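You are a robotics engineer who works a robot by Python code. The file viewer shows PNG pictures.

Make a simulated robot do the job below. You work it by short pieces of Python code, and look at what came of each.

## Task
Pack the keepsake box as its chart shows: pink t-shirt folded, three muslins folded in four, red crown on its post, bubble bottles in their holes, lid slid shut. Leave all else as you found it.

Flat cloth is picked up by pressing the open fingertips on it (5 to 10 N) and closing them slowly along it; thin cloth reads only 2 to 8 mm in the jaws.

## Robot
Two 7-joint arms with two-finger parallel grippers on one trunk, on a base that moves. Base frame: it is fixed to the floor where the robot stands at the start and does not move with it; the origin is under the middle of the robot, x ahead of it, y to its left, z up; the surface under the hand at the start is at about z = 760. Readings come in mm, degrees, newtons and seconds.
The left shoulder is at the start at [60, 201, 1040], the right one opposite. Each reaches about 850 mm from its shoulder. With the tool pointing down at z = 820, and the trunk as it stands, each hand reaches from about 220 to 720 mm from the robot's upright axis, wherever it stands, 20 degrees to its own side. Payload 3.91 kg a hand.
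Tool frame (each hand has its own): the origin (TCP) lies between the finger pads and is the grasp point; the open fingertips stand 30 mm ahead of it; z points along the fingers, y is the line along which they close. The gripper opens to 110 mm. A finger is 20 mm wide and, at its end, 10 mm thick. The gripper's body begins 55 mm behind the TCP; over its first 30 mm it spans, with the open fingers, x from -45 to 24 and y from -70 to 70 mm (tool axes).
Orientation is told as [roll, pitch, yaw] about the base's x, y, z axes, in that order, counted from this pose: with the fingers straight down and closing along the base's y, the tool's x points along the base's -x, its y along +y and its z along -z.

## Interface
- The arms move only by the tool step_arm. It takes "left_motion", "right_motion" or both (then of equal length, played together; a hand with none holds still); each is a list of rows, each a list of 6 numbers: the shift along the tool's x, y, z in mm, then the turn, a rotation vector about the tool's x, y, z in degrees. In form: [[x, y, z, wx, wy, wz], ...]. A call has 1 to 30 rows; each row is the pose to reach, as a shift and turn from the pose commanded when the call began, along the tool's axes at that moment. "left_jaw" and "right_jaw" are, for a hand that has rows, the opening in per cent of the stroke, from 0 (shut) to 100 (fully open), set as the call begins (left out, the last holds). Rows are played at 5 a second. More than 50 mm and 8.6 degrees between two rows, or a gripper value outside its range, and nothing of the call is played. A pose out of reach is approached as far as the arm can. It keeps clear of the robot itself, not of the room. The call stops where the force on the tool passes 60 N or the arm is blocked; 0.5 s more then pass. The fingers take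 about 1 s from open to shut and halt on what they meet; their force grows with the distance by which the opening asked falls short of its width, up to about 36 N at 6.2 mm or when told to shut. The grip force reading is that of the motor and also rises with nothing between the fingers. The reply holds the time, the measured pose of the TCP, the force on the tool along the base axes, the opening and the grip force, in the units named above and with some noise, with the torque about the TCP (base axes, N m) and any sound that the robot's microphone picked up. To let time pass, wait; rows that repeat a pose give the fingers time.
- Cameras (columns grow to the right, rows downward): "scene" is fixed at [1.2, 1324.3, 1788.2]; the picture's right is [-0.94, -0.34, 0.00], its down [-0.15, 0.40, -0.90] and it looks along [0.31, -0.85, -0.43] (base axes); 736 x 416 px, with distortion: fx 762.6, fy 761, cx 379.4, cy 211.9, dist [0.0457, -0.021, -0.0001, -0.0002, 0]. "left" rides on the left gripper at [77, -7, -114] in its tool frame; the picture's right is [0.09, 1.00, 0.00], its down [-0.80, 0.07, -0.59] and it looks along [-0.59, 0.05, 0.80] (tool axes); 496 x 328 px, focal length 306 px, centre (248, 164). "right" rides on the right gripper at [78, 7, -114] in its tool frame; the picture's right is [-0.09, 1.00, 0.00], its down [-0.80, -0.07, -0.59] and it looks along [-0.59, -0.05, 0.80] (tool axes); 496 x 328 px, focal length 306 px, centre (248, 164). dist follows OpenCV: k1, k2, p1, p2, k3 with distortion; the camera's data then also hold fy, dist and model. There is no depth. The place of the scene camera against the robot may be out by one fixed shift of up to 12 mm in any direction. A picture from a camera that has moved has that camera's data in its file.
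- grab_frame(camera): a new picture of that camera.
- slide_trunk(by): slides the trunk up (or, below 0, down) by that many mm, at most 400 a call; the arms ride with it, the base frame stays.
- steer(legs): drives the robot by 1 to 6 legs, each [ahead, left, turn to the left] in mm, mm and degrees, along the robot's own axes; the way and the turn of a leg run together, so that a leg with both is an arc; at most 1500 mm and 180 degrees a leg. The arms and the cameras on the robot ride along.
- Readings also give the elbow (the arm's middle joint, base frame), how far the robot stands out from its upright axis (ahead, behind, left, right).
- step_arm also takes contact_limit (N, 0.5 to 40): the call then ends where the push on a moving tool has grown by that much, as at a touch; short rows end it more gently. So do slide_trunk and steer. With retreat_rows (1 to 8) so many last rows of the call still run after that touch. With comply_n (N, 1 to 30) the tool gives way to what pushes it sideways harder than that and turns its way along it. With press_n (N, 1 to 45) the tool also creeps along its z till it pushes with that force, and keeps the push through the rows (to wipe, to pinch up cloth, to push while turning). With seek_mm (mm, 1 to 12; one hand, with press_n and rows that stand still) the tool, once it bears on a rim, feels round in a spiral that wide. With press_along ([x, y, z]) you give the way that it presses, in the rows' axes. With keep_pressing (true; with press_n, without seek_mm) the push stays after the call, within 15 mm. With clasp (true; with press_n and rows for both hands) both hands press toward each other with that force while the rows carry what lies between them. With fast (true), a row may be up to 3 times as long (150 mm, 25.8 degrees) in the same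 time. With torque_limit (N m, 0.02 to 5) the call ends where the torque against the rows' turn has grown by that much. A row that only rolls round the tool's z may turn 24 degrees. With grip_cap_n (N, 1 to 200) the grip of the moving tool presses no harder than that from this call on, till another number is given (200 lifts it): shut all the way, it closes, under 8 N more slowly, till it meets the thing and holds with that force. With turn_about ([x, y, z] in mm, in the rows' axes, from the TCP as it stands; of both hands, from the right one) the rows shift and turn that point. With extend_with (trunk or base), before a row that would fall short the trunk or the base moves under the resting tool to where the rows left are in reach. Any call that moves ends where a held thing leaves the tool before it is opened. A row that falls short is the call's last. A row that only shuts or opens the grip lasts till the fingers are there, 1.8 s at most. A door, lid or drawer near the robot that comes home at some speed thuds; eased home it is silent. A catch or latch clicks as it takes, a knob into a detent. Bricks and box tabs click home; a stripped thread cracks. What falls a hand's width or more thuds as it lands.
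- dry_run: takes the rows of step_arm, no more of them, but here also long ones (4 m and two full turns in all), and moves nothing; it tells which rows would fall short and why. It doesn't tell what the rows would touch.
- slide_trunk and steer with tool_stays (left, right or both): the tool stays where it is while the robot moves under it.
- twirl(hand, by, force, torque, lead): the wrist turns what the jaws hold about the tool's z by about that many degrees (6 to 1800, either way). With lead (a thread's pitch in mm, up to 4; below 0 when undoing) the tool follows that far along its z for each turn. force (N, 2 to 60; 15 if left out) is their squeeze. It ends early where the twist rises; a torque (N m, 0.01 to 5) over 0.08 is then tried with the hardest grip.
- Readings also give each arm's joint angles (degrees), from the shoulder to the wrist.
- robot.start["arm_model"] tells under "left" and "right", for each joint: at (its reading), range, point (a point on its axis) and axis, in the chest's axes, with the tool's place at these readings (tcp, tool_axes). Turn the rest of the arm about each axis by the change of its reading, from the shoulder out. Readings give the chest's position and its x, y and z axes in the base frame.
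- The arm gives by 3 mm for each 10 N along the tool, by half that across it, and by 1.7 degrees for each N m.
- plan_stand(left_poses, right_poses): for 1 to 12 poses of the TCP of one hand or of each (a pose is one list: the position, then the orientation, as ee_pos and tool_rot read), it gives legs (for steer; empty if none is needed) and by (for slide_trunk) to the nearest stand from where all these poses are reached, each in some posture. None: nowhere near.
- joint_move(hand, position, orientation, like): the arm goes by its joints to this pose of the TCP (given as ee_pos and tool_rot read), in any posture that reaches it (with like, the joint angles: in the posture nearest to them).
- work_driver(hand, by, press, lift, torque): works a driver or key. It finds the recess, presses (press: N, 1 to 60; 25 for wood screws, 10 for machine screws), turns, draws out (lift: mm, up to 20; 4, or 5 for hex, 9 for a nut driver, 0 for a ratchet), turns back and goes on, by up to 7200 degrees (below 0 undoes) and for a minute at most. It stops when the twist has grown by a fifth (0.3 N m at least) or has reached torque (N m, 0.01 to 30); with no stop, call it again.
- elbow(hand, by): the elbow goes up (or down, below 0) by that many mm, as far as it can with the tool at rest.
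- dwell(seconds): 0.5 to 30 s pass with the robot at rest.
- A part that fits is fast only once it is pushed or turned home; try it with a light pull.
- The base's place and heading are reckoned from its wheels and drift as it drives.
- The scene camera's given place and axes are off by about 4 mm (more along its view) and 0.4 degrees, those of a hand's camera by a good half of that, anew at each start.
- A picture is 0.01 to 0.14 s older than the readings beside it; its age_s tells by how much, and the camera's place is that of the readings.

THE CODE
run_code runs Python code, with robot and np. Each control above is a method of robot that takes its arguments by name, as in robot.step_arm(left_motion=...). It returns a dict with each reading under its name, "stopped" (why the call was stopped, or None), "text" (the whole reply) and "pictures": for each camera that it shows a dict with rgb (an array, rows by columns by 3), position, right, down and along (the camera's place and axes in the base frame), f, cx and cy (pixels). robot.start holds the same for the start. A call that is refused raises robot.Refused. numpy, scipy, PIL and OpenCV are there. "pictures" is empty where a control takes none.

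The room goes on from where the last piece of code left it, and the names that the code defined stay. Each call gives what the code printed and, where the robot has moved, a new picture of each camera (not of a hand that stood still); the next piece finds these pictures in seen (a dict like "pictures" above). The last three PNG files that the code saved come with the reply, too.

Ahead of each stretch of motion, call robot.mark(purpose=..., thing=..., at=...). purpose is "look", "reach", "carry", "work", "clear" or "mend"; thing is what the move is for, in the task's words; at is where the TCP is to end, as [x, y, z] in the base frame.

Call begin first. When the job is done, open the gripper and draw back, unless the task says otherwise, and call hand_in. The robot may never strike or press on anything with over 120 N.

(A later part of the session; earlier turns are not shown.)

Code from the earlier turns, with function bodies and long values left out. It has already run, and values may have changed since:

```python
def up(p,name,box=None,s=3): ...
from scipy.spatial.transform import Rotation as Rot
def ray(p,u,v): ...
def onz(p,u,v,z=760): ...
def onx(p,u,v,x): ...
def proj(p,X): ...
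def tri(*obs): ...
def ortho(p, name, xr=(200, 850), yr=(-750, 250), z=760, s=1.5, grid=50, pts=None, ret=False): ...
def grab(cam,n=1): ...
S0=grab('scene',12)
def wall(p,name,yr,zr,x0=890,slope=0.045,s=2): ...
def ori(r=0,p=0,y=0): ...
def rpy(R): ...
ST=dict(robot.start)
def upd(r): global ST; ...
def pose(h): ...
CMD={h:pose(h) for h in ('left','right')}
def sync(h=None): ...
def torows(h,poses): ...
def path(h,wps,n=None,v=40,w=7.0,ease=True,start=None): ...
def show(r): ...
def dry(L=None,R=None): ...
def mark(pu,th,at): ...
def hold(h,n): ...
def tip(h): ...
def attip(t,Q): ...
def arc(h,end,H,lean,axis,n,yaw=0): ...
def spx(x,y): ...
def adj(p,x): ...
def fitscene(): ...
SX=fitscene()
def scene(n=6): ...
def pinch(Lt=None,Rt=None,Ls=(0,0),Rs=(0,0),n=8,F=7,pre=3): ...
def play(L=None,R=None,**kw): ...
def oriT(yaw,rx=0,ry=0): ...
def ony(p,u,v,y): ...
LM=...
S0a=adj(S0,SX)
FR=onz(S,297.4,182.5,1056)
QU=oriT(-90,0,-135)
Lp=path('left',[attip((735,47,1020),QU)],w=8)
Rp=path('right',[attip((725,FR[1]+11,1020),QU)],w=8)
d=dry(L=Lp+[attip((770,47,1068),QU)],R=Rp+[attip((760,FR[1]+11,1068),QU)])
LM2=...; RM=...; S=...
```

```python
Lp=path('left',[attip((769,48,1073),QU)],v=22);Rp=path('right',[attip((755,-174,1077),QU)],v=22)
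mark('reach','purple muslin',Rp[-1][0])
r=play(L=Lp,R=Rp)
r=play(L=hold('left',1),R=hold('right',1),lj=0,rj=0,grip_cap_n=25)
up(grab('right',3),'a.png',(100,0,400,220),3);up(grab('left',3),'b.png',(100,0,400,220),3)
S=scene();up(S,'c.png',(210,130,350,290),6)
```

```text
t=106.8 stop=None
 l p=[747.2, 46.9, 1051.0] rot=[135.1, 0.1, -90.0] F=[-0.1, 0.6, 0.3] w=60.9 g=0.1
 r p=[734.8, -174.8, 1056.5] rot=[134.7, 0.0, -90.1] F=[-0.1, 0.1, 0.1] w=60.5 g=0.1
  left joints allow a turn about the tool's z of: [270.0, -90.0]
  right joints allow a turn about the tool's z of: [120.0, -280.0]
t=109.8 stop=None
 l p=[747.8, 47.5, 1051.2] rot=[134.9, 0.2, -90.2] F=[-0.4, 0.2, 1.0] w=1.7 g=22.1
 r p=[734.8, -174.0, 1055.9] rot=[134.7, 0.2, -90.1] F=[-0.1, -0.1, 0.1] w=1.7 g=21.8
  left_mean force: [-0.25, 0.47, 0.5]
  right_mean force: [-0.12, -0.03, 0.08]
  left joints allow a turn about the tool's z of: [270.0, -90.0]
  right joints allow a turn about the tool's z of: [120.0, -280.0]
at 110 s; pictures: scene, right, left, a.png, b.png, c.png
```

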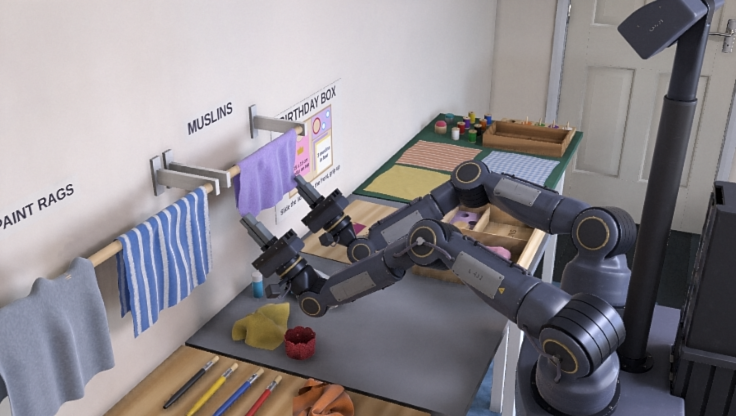

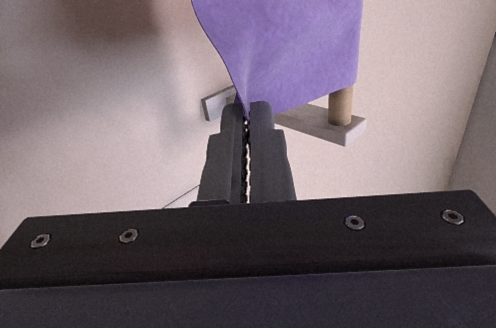

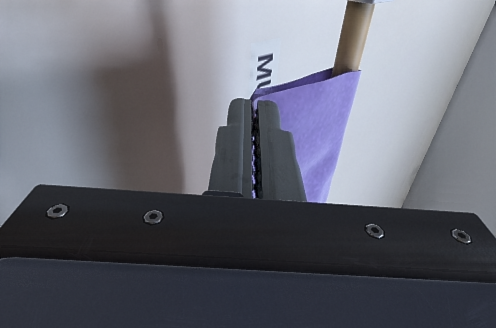

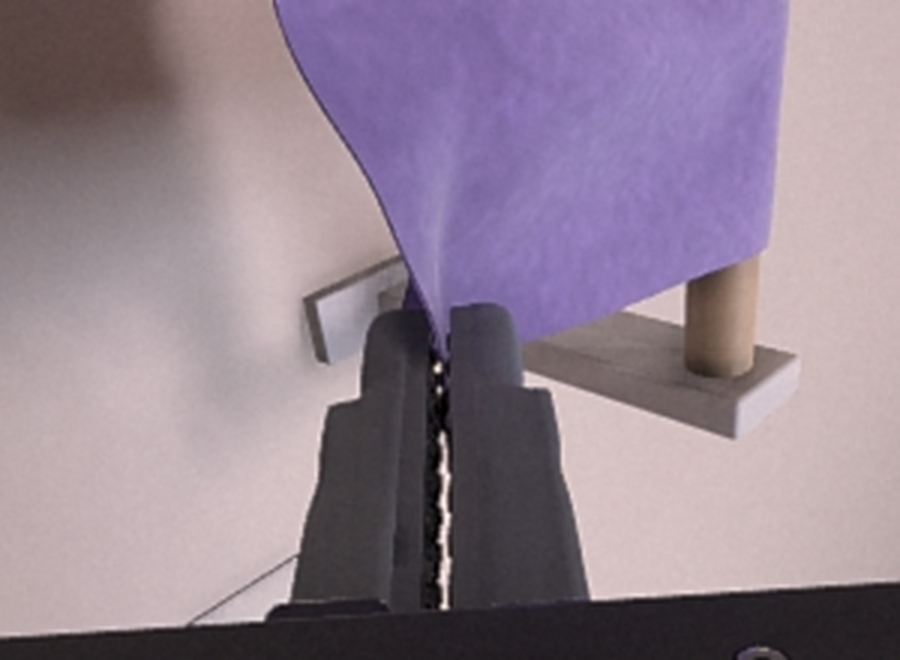

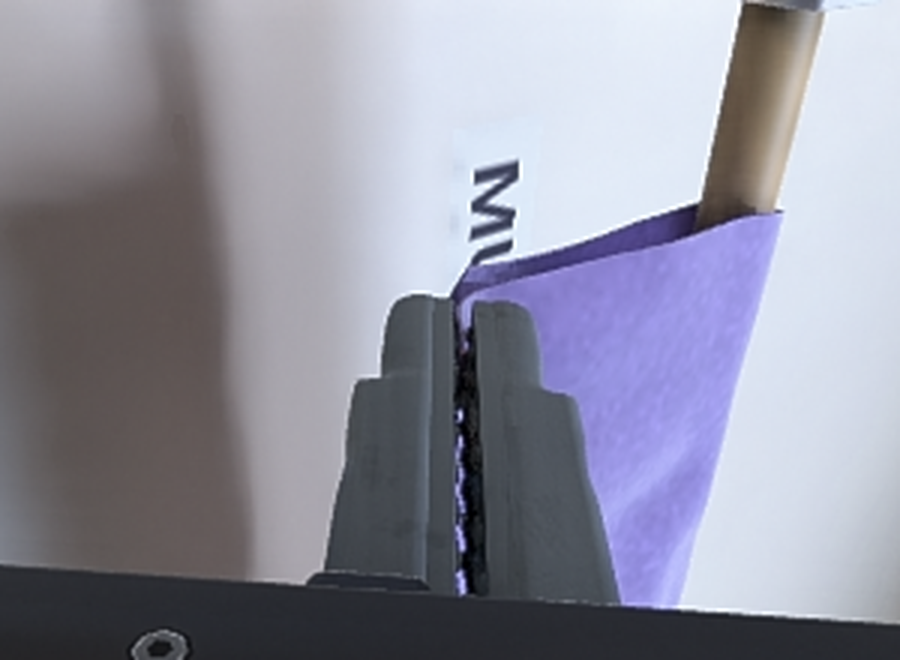

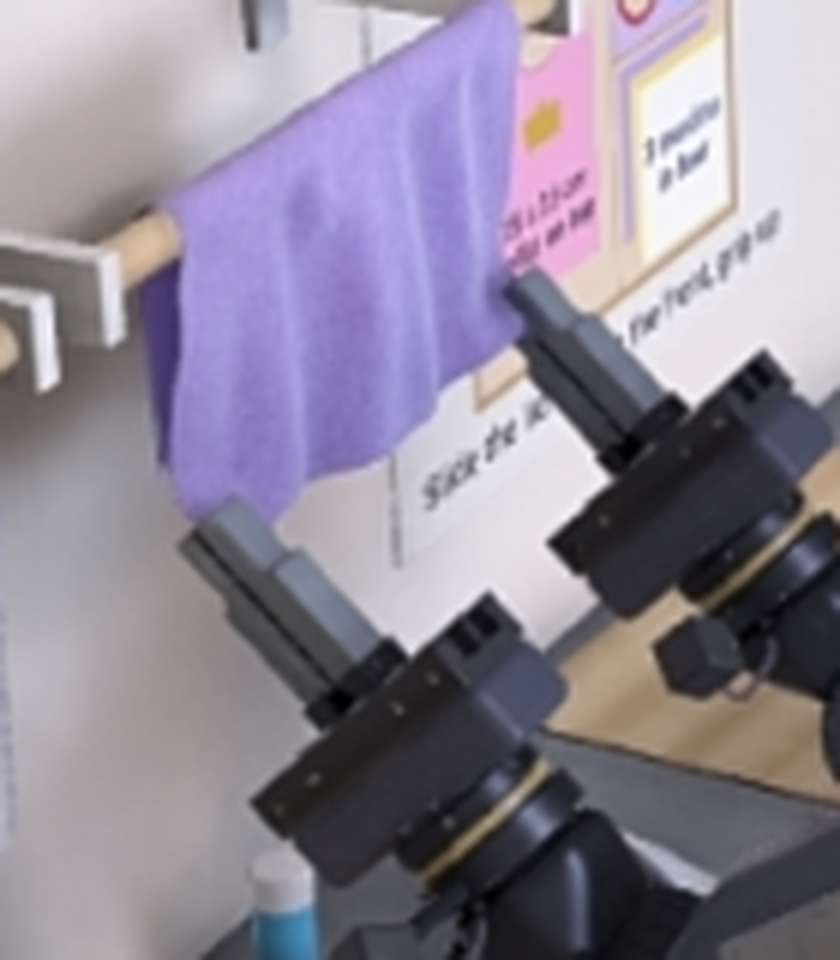

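```python
def pair(c,psi,s,pitch=0,yl=-90,yr=-90):
    Z=Rot.from_euler('z',psi,degrees=True);c=np.array(c,float);e=Z.apply([0,s/2,0]);Y=Rot.from_euler('y',pitch,degrees=True)
    return attip(c+e,Z*Y*ori(0,0,yl)),attip(c-e,Z*Y*ori(0,0,yr))
def pairpath(W,v=35,w=7.5,**kw):
    """W rows: cx,cy,cz,psi,s,pitch (first = start)"""
    W=np.array(W,float);D=np.diff(W,axis=0)
    d=np.maximum((np.linalg.norm(D[:,:3],axis=1)+np.radians(abs(D[:,3]))*W[1:,4]/2*0.6)/v,np.hypot(D[:,3],D[:,5])/w);T=np.r_[0,np.cumsum(np.maximum(d,1e-3))]
    n=int(np.ceil(T[-1]+1));sp=np.ones(n);sp[0]=sp[-1]=.5;t=np.cumsum(sp)/sp.sum()*T[-1]
    X=np.stack([np.interp(t,T,W[:,k]) for k in range(6)],1)
    P_=[pair(x[:3],x[3],x[4],x[5],**kw) for x in X]
    return [p[0] for p in P_],[p[1] for p in P_]
tl,tr=tip('left'),tip('right');c=(tl+tr)/2;print(c,np.linalg.norm(tl-tr))
Lp,Rp=pairpath([[*c,-3.5,222.5,-135],[700,-63,1095,-3,224,-118],[600,-63,1130,-3,226,-82],[500,-63,1130,0,226,-42],[435,-45,1095,22,226,-12],[405,20,1050,89,226,0]])
print(len(Lp));d=dry(L=Lp,R=Rp)
if 'every row' in d['text']:
    mark('carry','purple muslin',Rp[-1][0])
    r=play(L=Lp,R=Rp)
    S=scene();up(S,'c.png',(300,130,560,400),4)
    up(grab('right',3),'a.png',(0,0,496,220),2);up(grab('left',3),'b.png',(0,0,496,220),2)
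```

```text
[ 762.  -63. 1075.] 222.47696509976038
28
every row is in reach
t=117.2 stop=None
 l p=[292.4, 21.4, 1080.0] rot=[0.0, -0.1, -0.9] F=[0.7, -0.2, -0.2] w=1.7 g=21.4
 r p=[520.0, 18.4, 1082.1] rot=[0.0, 0.2, -1.1] F=[-0.1, 0.0, -0.3] w=1.7 g=21.2
  left joints allow a turn about the tool's z of: [220.0, -160.0]
  right joints allow a turn about the tool's z of: [310.0, -50.0]
at 118 s; pictures: scene, right, left, c.png, a.png, b.png
```

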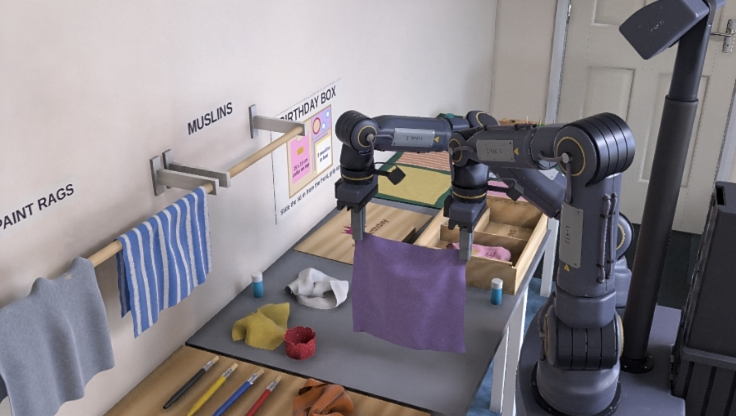

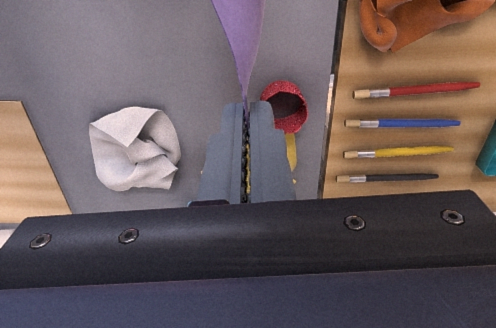

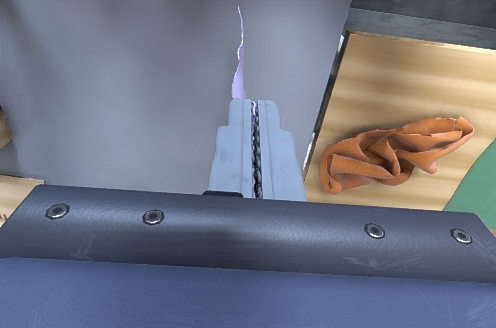

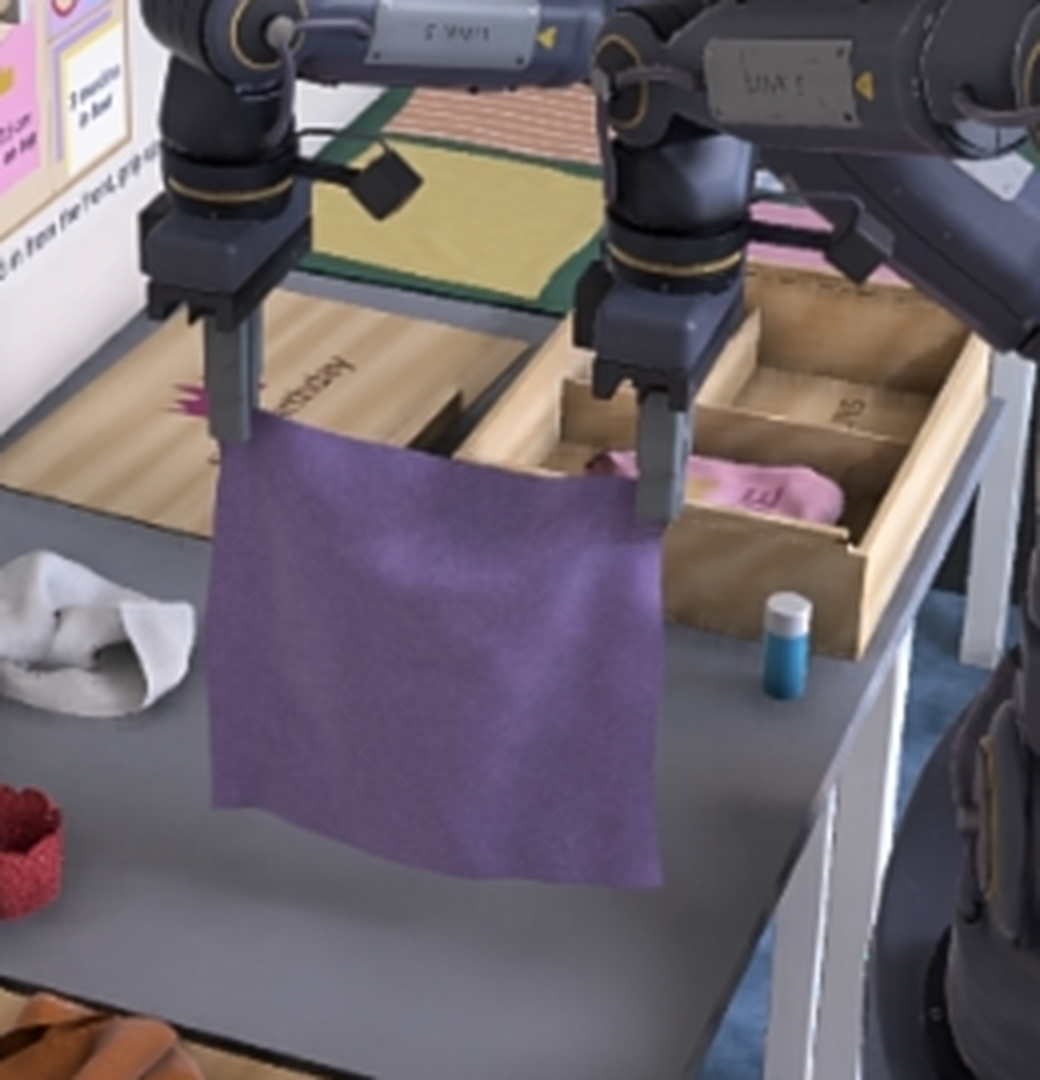

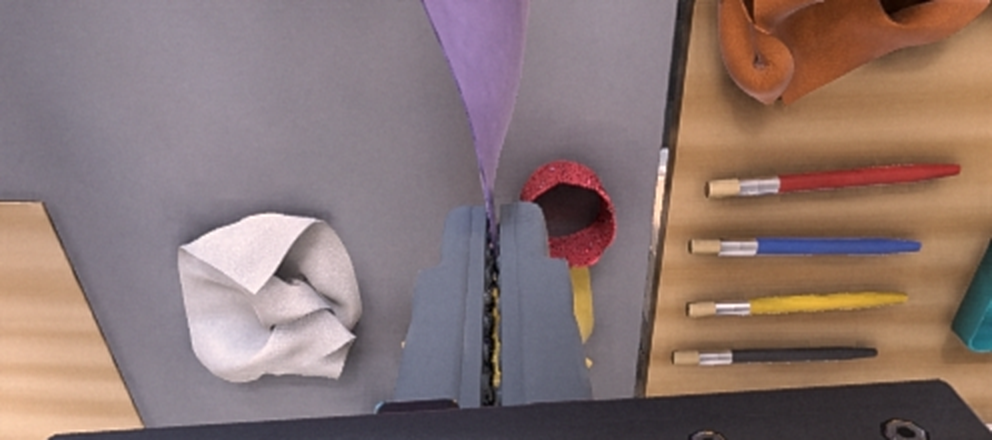

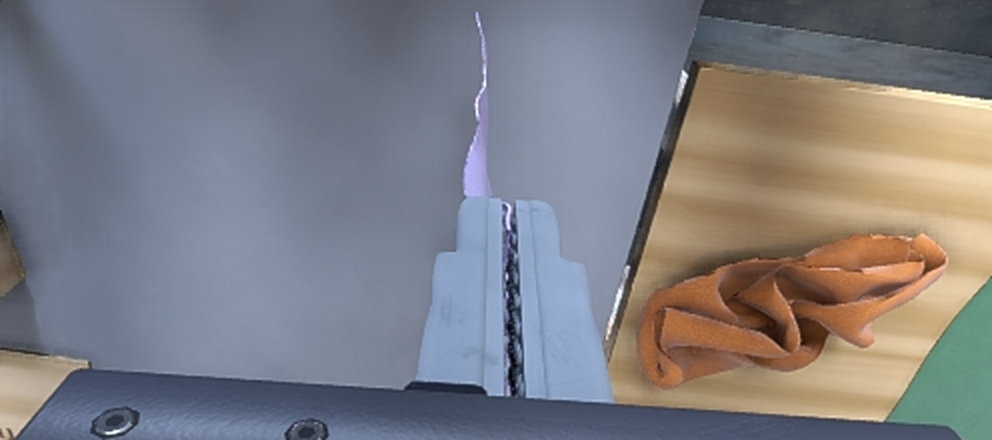

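```python
RW=grab('right',4)
for uv in [(212,807),(662,886),(258,412),(636,478),(235,440),(660,522),(450,876)]: print(uv,ony(S,300+uv[0]/4,130+uv[1]/4,20))
print(ST['left_joint angles'],ST['right_joint angles'],ST['left_elbow'],ST['right_elbow'])
```

```text
(212, 807) [532.7  20.  812.5]
(662, 886) [277.   20.  821.9]
(258, 412) [ 503.3   20.  1065. ]
(636, 478) [ 302.2   20.  1062.8]
(235, 440) [ 516.3   20.  1046.3]
(660, 522) [ 288.9   20.  1040.3]
(450, 876) [394.   20.  799.7]
[-75.8, 18.4, -37.4, 106.4, -4.1, 72.1, 39.5] [-7.5, 60.9, 61.5, 54.4, 118.4, -103.4, -126.6] [86.0, 214.0, 1377.0] [353.0, -222.0, 1208.0]
at 118 s; pictures: none, as the robot has not moved
```

```python
Lp,Rp=pairpath([[406,20,1050,89,227,0],[402,75,1020,89,228,0],[402,55,992,89,228,0],[400,-128,874,89,228,0]],v=22)
print(len(Lp));d=dry(L=Lp,R=Rp)
if 'every row' in d['text']:
    mark('work','purple muslin',Rp[-1][0])
    r=play(L=Lp,R=Rp)
    S=scene();ortho(S,'c.png',(220,620),(-250,150),z=761,s=2.2,grid=20)
    ortho(grab('right',3),'a.png',(220,620),(-250,150),z=761,s=2.2,grid=20);ortho(grab('left',3),'b.png',(220,620),(-250,150),z=761,s=2.2,grid=20)
```

```text
16
every row is in reach
t=122.5 stop=None
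 l p=[286.1, -126.1, 904.0] rot=[0.2, 0.0, -0.9] F=[0.5, -0.1, -0.3] w=1.7 g=21.3
 r p=[512.7, -130.4, 904.1] rot=[0.0, 0.2, -1.0] F=[-0.1, 0.2, -0.3] w=1.7 g=21.8
  left joints allow a turn about the tool's z of: [270.0, -150.0]
  right joints allow a turn about the tool's z of: [330.0, -40.0]
at 123 s; pictures: scene, right, left, c.png, a.png, b.png
```

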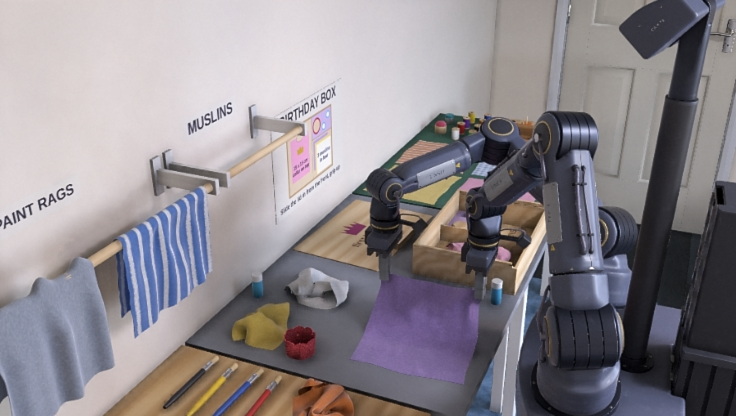

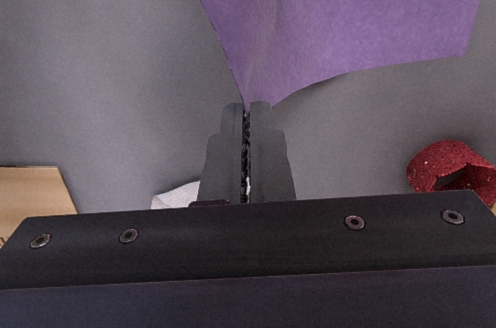

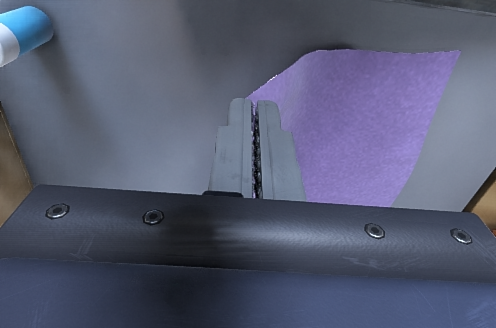

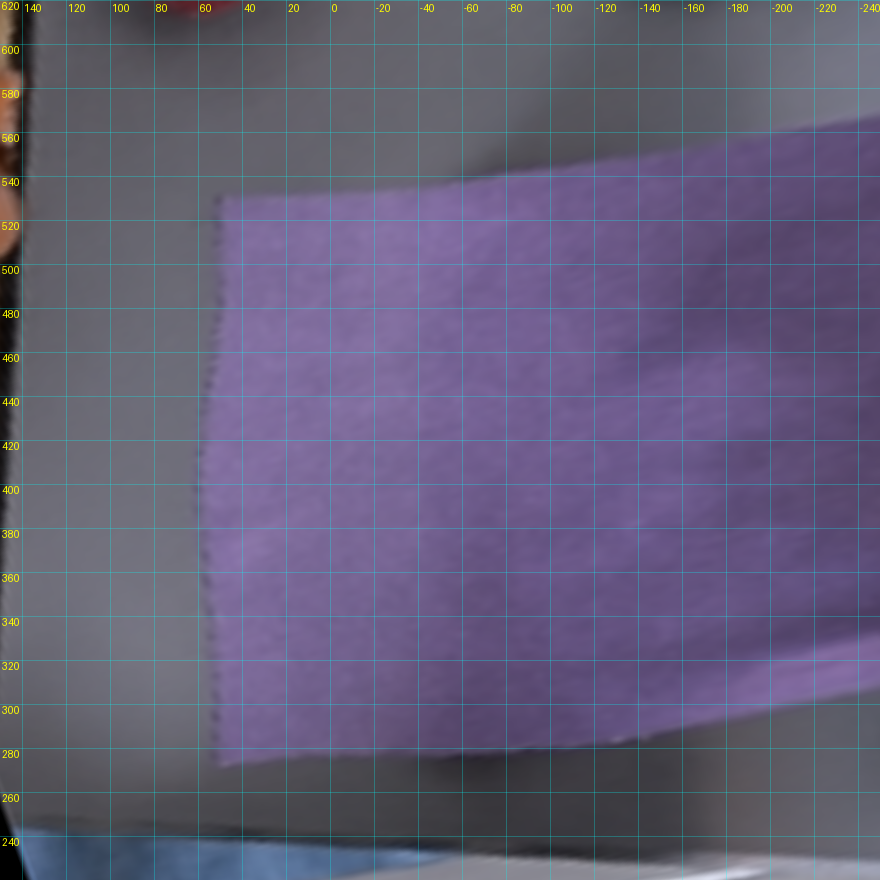

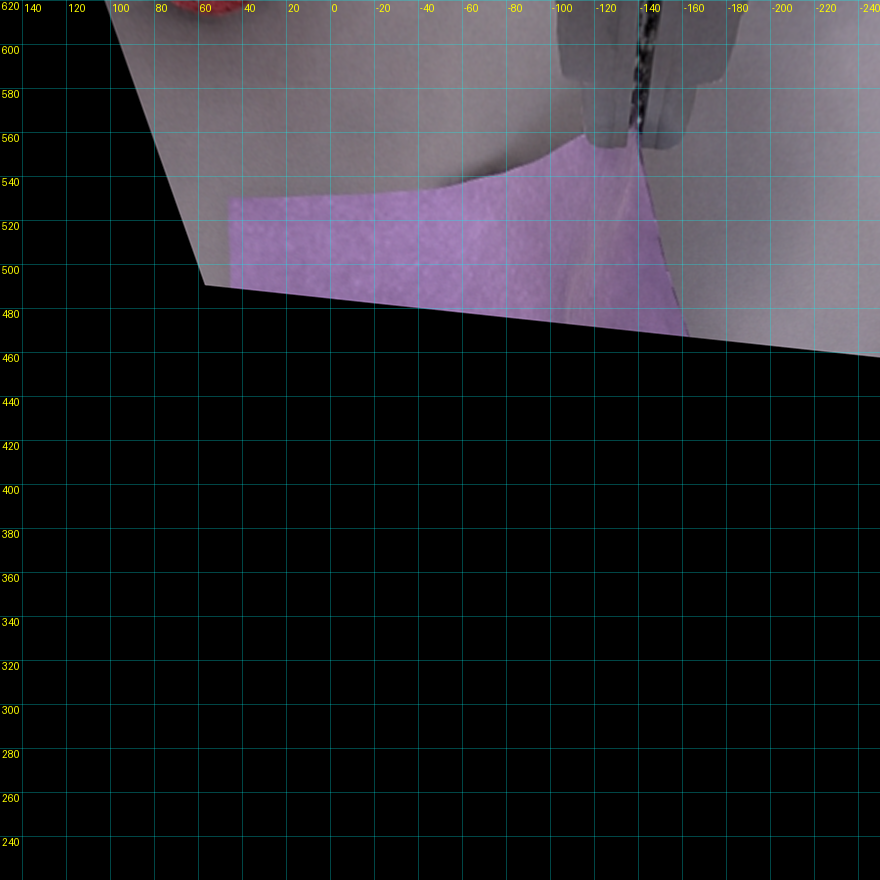

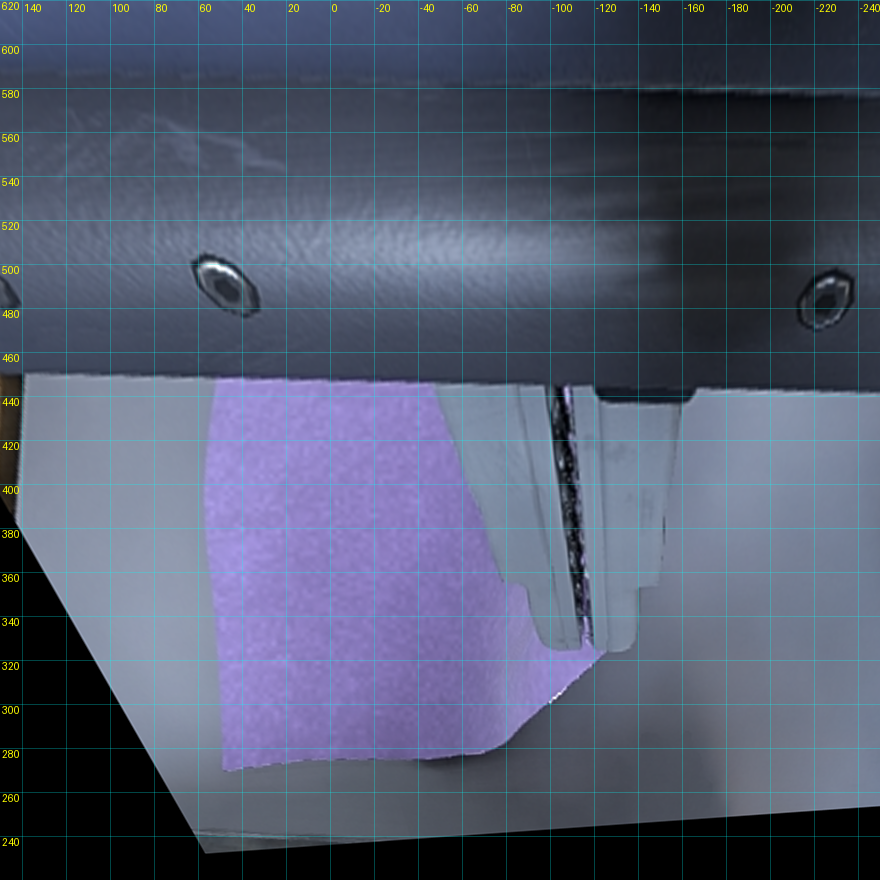

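```python
def foldback(endL,endR,y0,H=105,lean=-35,n=14,sgn=1):
    out=[]
    for h,e in (('left',endL),('right',endR)):
        t0=tip(h);Q0=CMD[h][1];e=np.array(e,float);W=[]
        for a,f in ((100,.1),(75,.35),(50,.6),(25,.85)):
            a=np.radians(a);Rr=abs(e[1]-y0)
            t=[t0[0]+(e[0]-t0[0])*f,y0+sgn*Rr*np.cos(a),e[2]*f+761*(1-f)+H*np.sin(a)+(6 if f<.5 else 0)]
            W.append(attip(t,Rot.from_euler('x',lean*f,degrees=True)*Q0))
        W.append(attip(e,Rot.from_euler('x',lean,degrees=True)*Q0))
        out.append(path(h,W,n=n))
    return out
Lp,Rp=foldback((289,32,773),(519,31,773),-75,H=102)
d=dry(L=Lp,R=Rp)
if 'every row' in d['text']:
    mark('work','purple muslin',Rp[-1][0])
    r=play(L=Lp,R=Rp)
    S=scene();up(S,'c.png',(290,240,530,400),5)
    ortho(grab('right',3),'a.png',(420,620),(-150,120),z=762,s=4,grid=10);ortho(grab('left',3),'b.png',(220,420),(-150,120),z=762,s=4,grid=10)
```

```text
every row is in reach
t=126.5 stop=None
 l p=[288.1, 48.8, 798.1] rot=[-34.9, -0.8, -0.7] F=[0.3, -0.3, 0.4] w=1.7 g=21.4
 r p=[517.3, 48.9, 797.7] rot=[-34.8, -0.3, -0.9] F=[0.0, 0.1, -0.2] w=1.7 g=21.7
  left joints allow a turn about the tool's z of: [260.0, -270.0]
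  right joints allow a turn about the tool's z of: [290.0, -50.0]
at 127 s; pictures: scene, right, left, c.png, a.png, b.png
```

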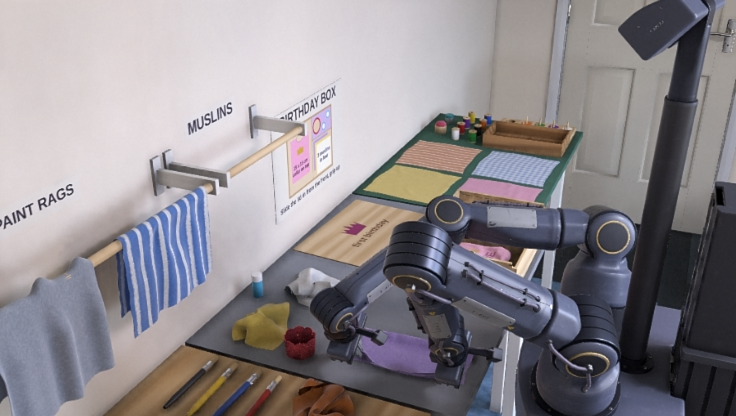

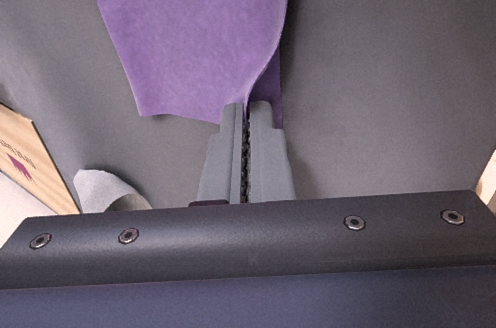

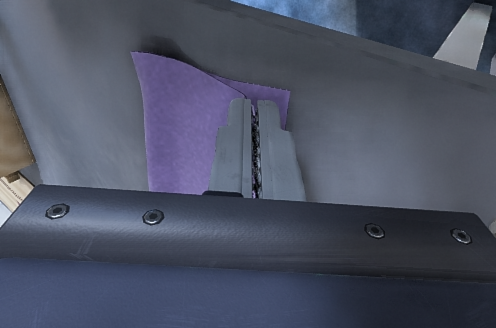

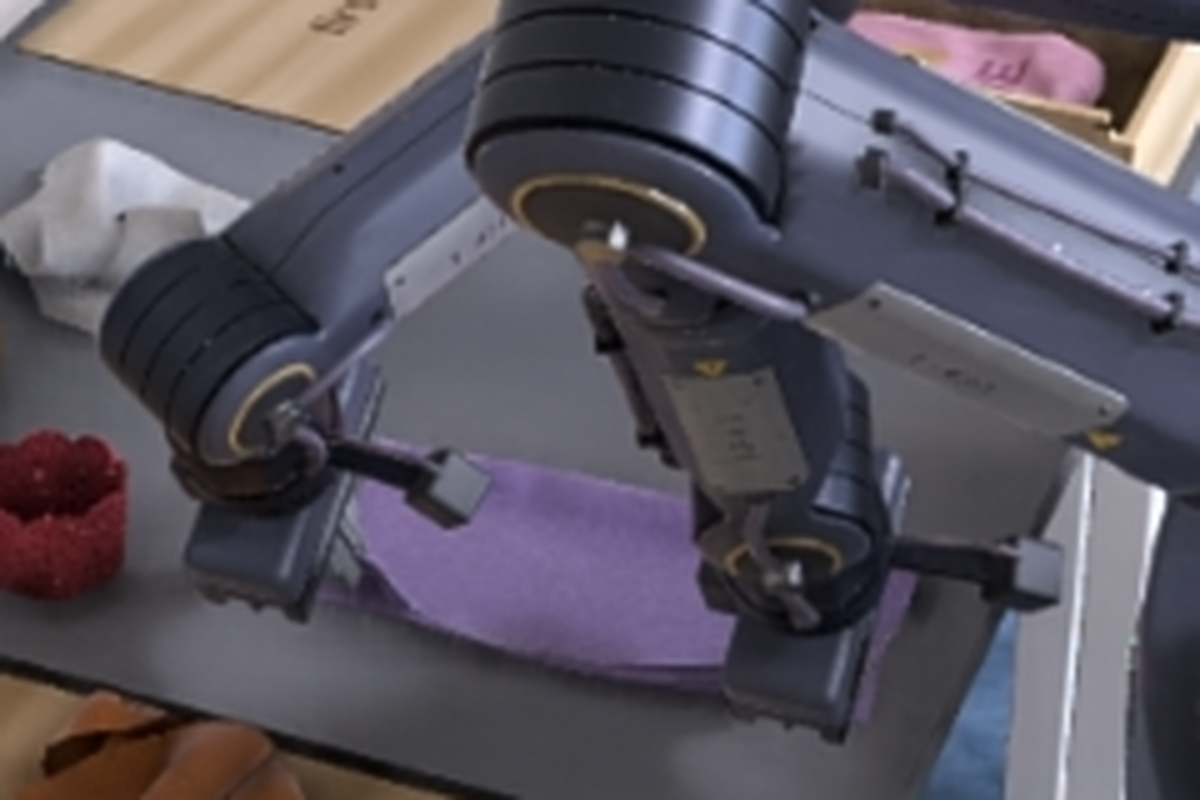

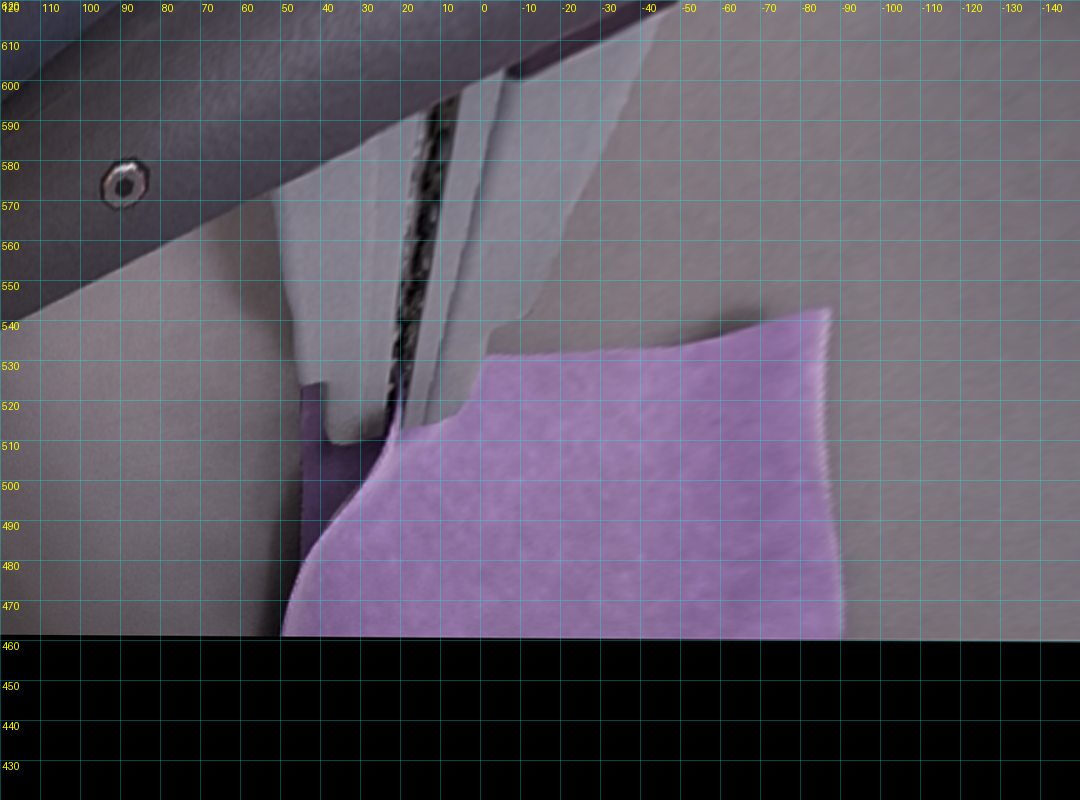

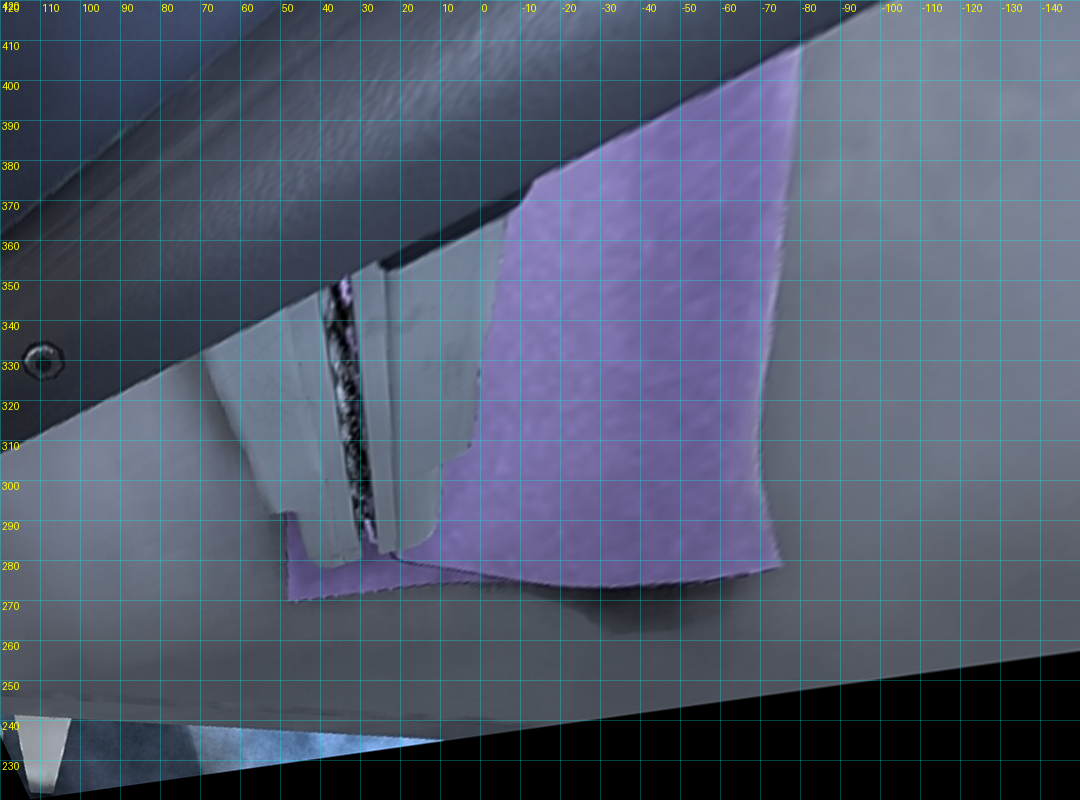

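```python
mark('clear','purple muslin',(470,-40,950))
Lp=path('left',[attip((289,34,774),oriT(-1,-35))],n=2,ease=False);Rp=path('right',[attip((519,33,774),oriT(-1,-35))],n=2,ease=False)
Lp+=path('left',[attip((289,62,800),oriT(-1,-28)),((295,110,890),oriT(-45,-10)),((300,110,900),oriT(-91,-5))],start=Lp[-1],n=13)
Rp+=path('right',[attip((519,60,800),oriT(-1,-28)),((500,20,900),oriT(10,-8)),((440,-120,960),oriT(25))],start=Rp[-1],n=13)
d=dry(L=Lp,R=Rp)
if 'every row' in d['text']:
    r=play(L=Lp,R=Rp,lj=14,rj=14)
    print(ST['right_joint angles'])
    S=scene();ortho(S,'c.png',(220,620),(-250,150),z=761,s=2.2,grid=20)
```

```text
every row is in reach
t=130.0 stop=None
 l p=[299.1, 108.4, 900.3] rot=[0.0, -4.9, -91.0] F=[0.2, 0.2, 0.1] w=15.6 g=0.0
 r p=[439.1, -119.6, 959.8] rot=[0.2, 0.3, 24.8] F=[-0.2, 0.1, 0.0] w=15.6 g=0.1
  left joints allow a turn about the tool's z of: [160.0, -310.0]
  right joints allow a turn about the tool's z of: [350.0, -30.0]
[27.5, 53.7, 68.8, 99.1, 116.0, -85.3, -145.0]
at 130 s; pictures: scene, right, left, c.png
```

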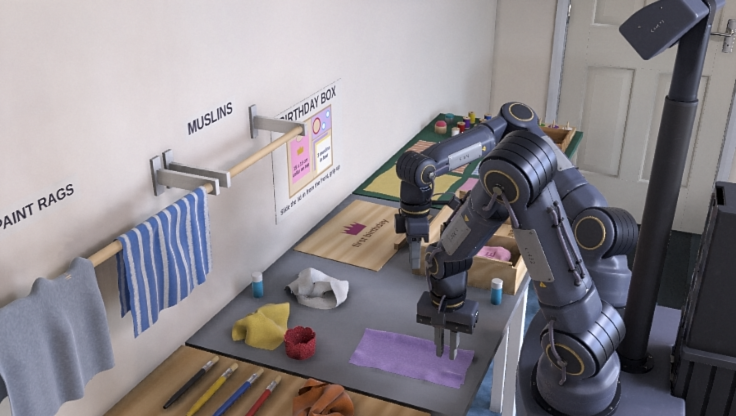

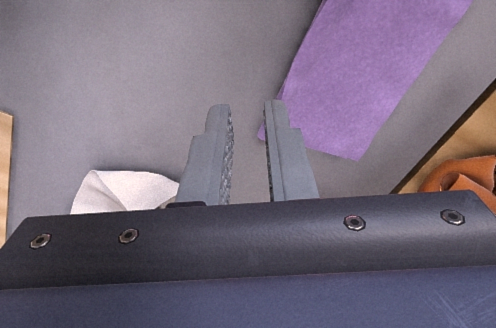

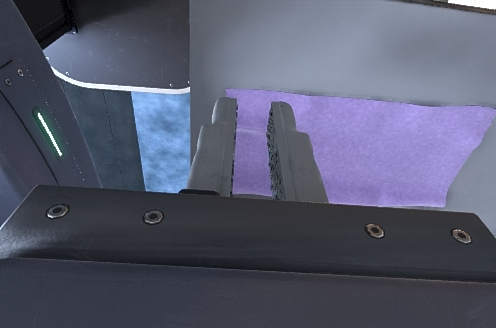

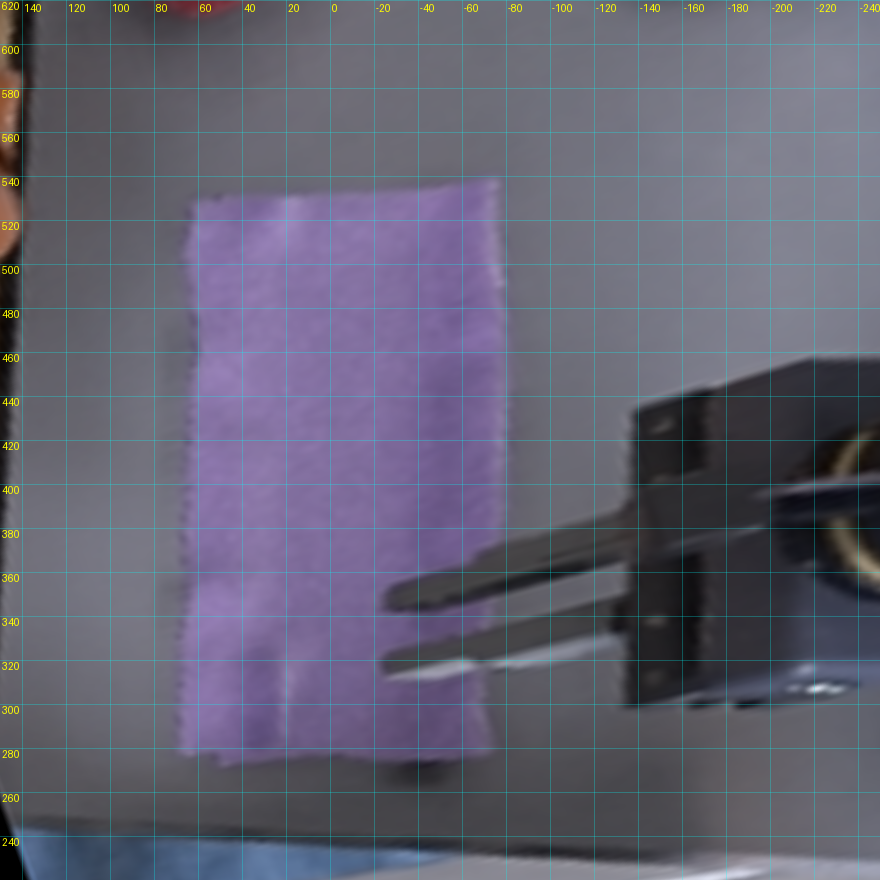

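```python
mark('reach','purple muslin',(300,-100,900))
tgt=((300,-100,900),oriT(89,5))
try:
    r=upd(robot.joint_move(hand='right',position=list(map(float,tgt[0])),orientation=list(map(float,rpy(tgt[1]))),like=[-10,40,20,118,-35,45,-15]));sync('right');show(r);print(ST['right_joint angles'],ST['right_elbow'])
except robot.Refused as e: print(e)
Lg=grab('left',4);Rg=grab('right',4)
ortho(Lg,'a.png',(240,380),(-100,100),z=762,s=5,grid=10);ortho(Rg,'b.png',(240,380),(-100,100),z=762,s=5,grid=10)
```

```text
t=134.0 stop=None
 l p=[299.5, 108.9, 900.3] rot=[0.0, -4.9, -90.9] F=[0.3, -0.3, 0.1] w=15.6 g=0.1
 r p=[300.6, -99.2, 900.0] rot=[0.1, -5.2, 89.0] F=[-0.2, 0.2, -0.2] w=15.6 g=0.1
[5.4, 28.0, 30.6, 129.9, -43.6, 41.4, -28.7] [218.0, -318.0, 1315.0]
at 134 s; pictures: scene, right, a.png, b.png
```

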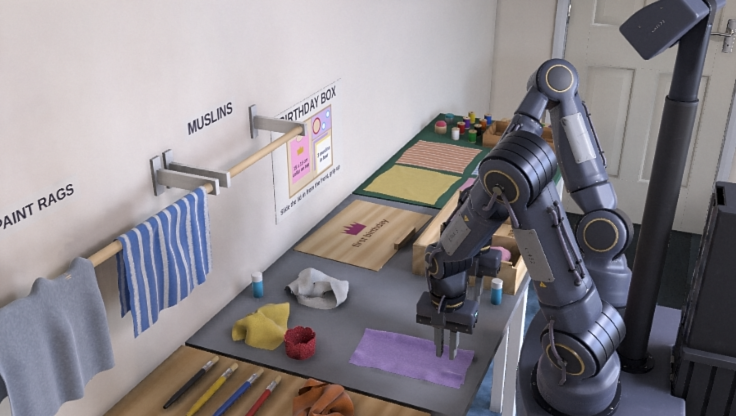

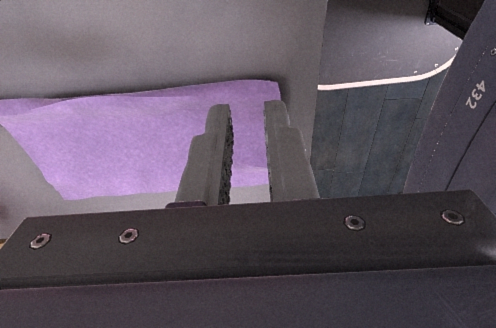

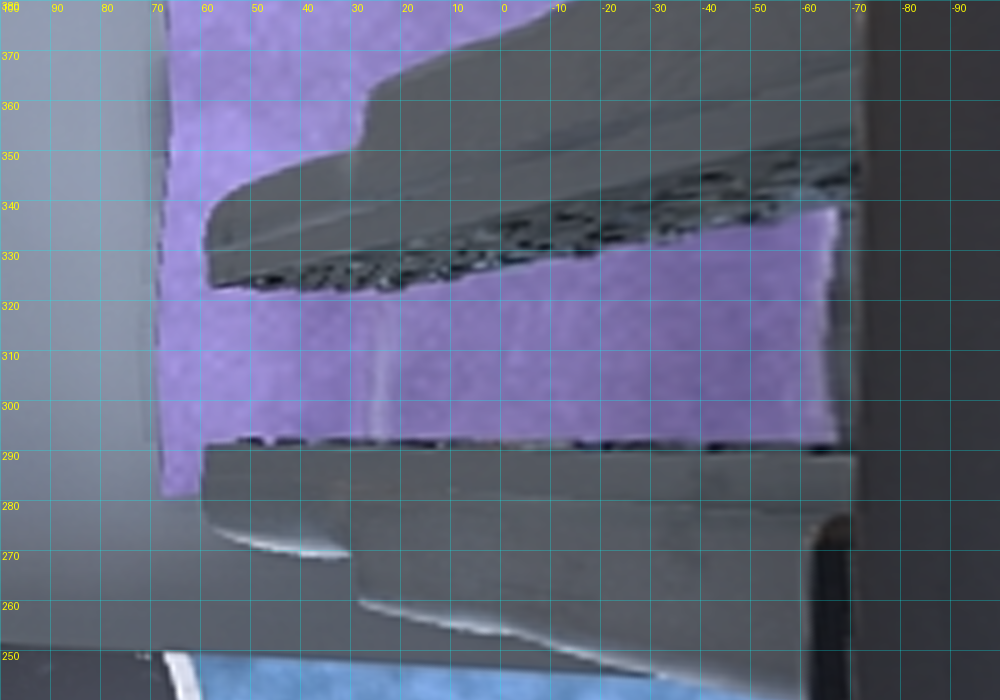

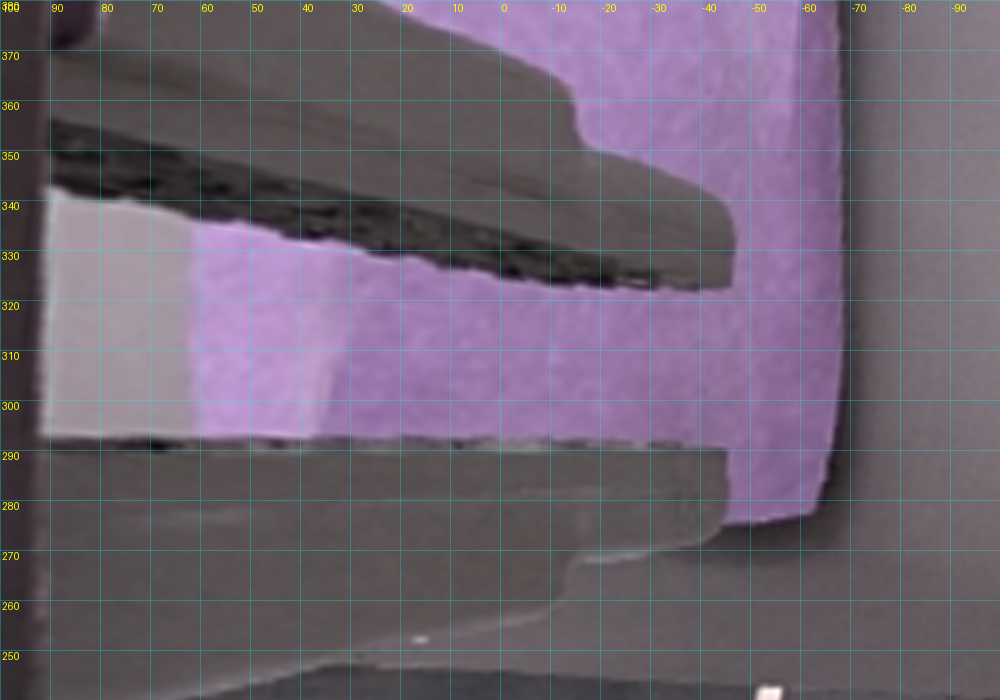

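```python
QL=oriT(-90,-5);QR=oriT(90,6)
Lp=path('left',[attip((292,40,800),QL),attip((292,37,767),QL)],v=30);Rp=path('right',[attip((296,-58,800),QR),attip((296,-55,767),QR)],v=30)
d=dry(L=Lp+[attip((400,37,870),oriT(-90,-5,12)),attip((500,37,775),oriT(-90,-5,25))],R=Rp+[attip((400,-55,870),oriT(90,6,12)),attip((500,-55,775),oriT(90,6,25))])
if 'every row' in d['text']:
    mark('reach','purple muslin',Lp[-1][0])
    r=play(L=Lp,R=Rp,lj=23.5,rj=23.5)
    r=play(L=hold('left',4),R=hold('right',4),press_n=6)
    up(grab('left',3),'a.png',(100,20,400,220),3);up(grab('right',3),'b.png',(100,20,400,220),3)
```

```text
every row is in reach
t=136.2 stop=None
 l p=[291.3, 39.3, 797.9] rot=[0.1, -4.8, -89.8] F=[0.4, 0.0, 0.0] w=25.8 g=0.0
 r p=[295.6, -58.7, 796.2] rot=[-0.2, -5.9, 89.8] F=[-0.1, 0.0, -0.2] w=25.8 g=0.1
  left joints allow a turn about the tool's z of: [160.0, -150.0]
  right joints allow a turn about the tool's z of: [150.0, -160.0]
t=137.4 stop=None
 l p=[291.1, 38.4, 792.0] rot=[0.1, -4.8, -89.9] F=[-0.1, 0.7, 5.1] w=25.8 g=0.0
 r p=[295.8, -58.4, 792.1] rot=[-0.2, -5.9, 89.8] F=[0.3, -0.3, 6.7] w=25.8 g=0.0
  left_mean force: [0.19, -0.22, 0.93]
  right_mean force: [-0.14, -0.01, 1.65]
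  left joints allow a turn about the tool's z of: [160.0, -150.0]
  right joints allow a turn about the tool's z of: [150.0, -160.0]
at 137 s; pictures: scene, right, left, a.png, b.png
```

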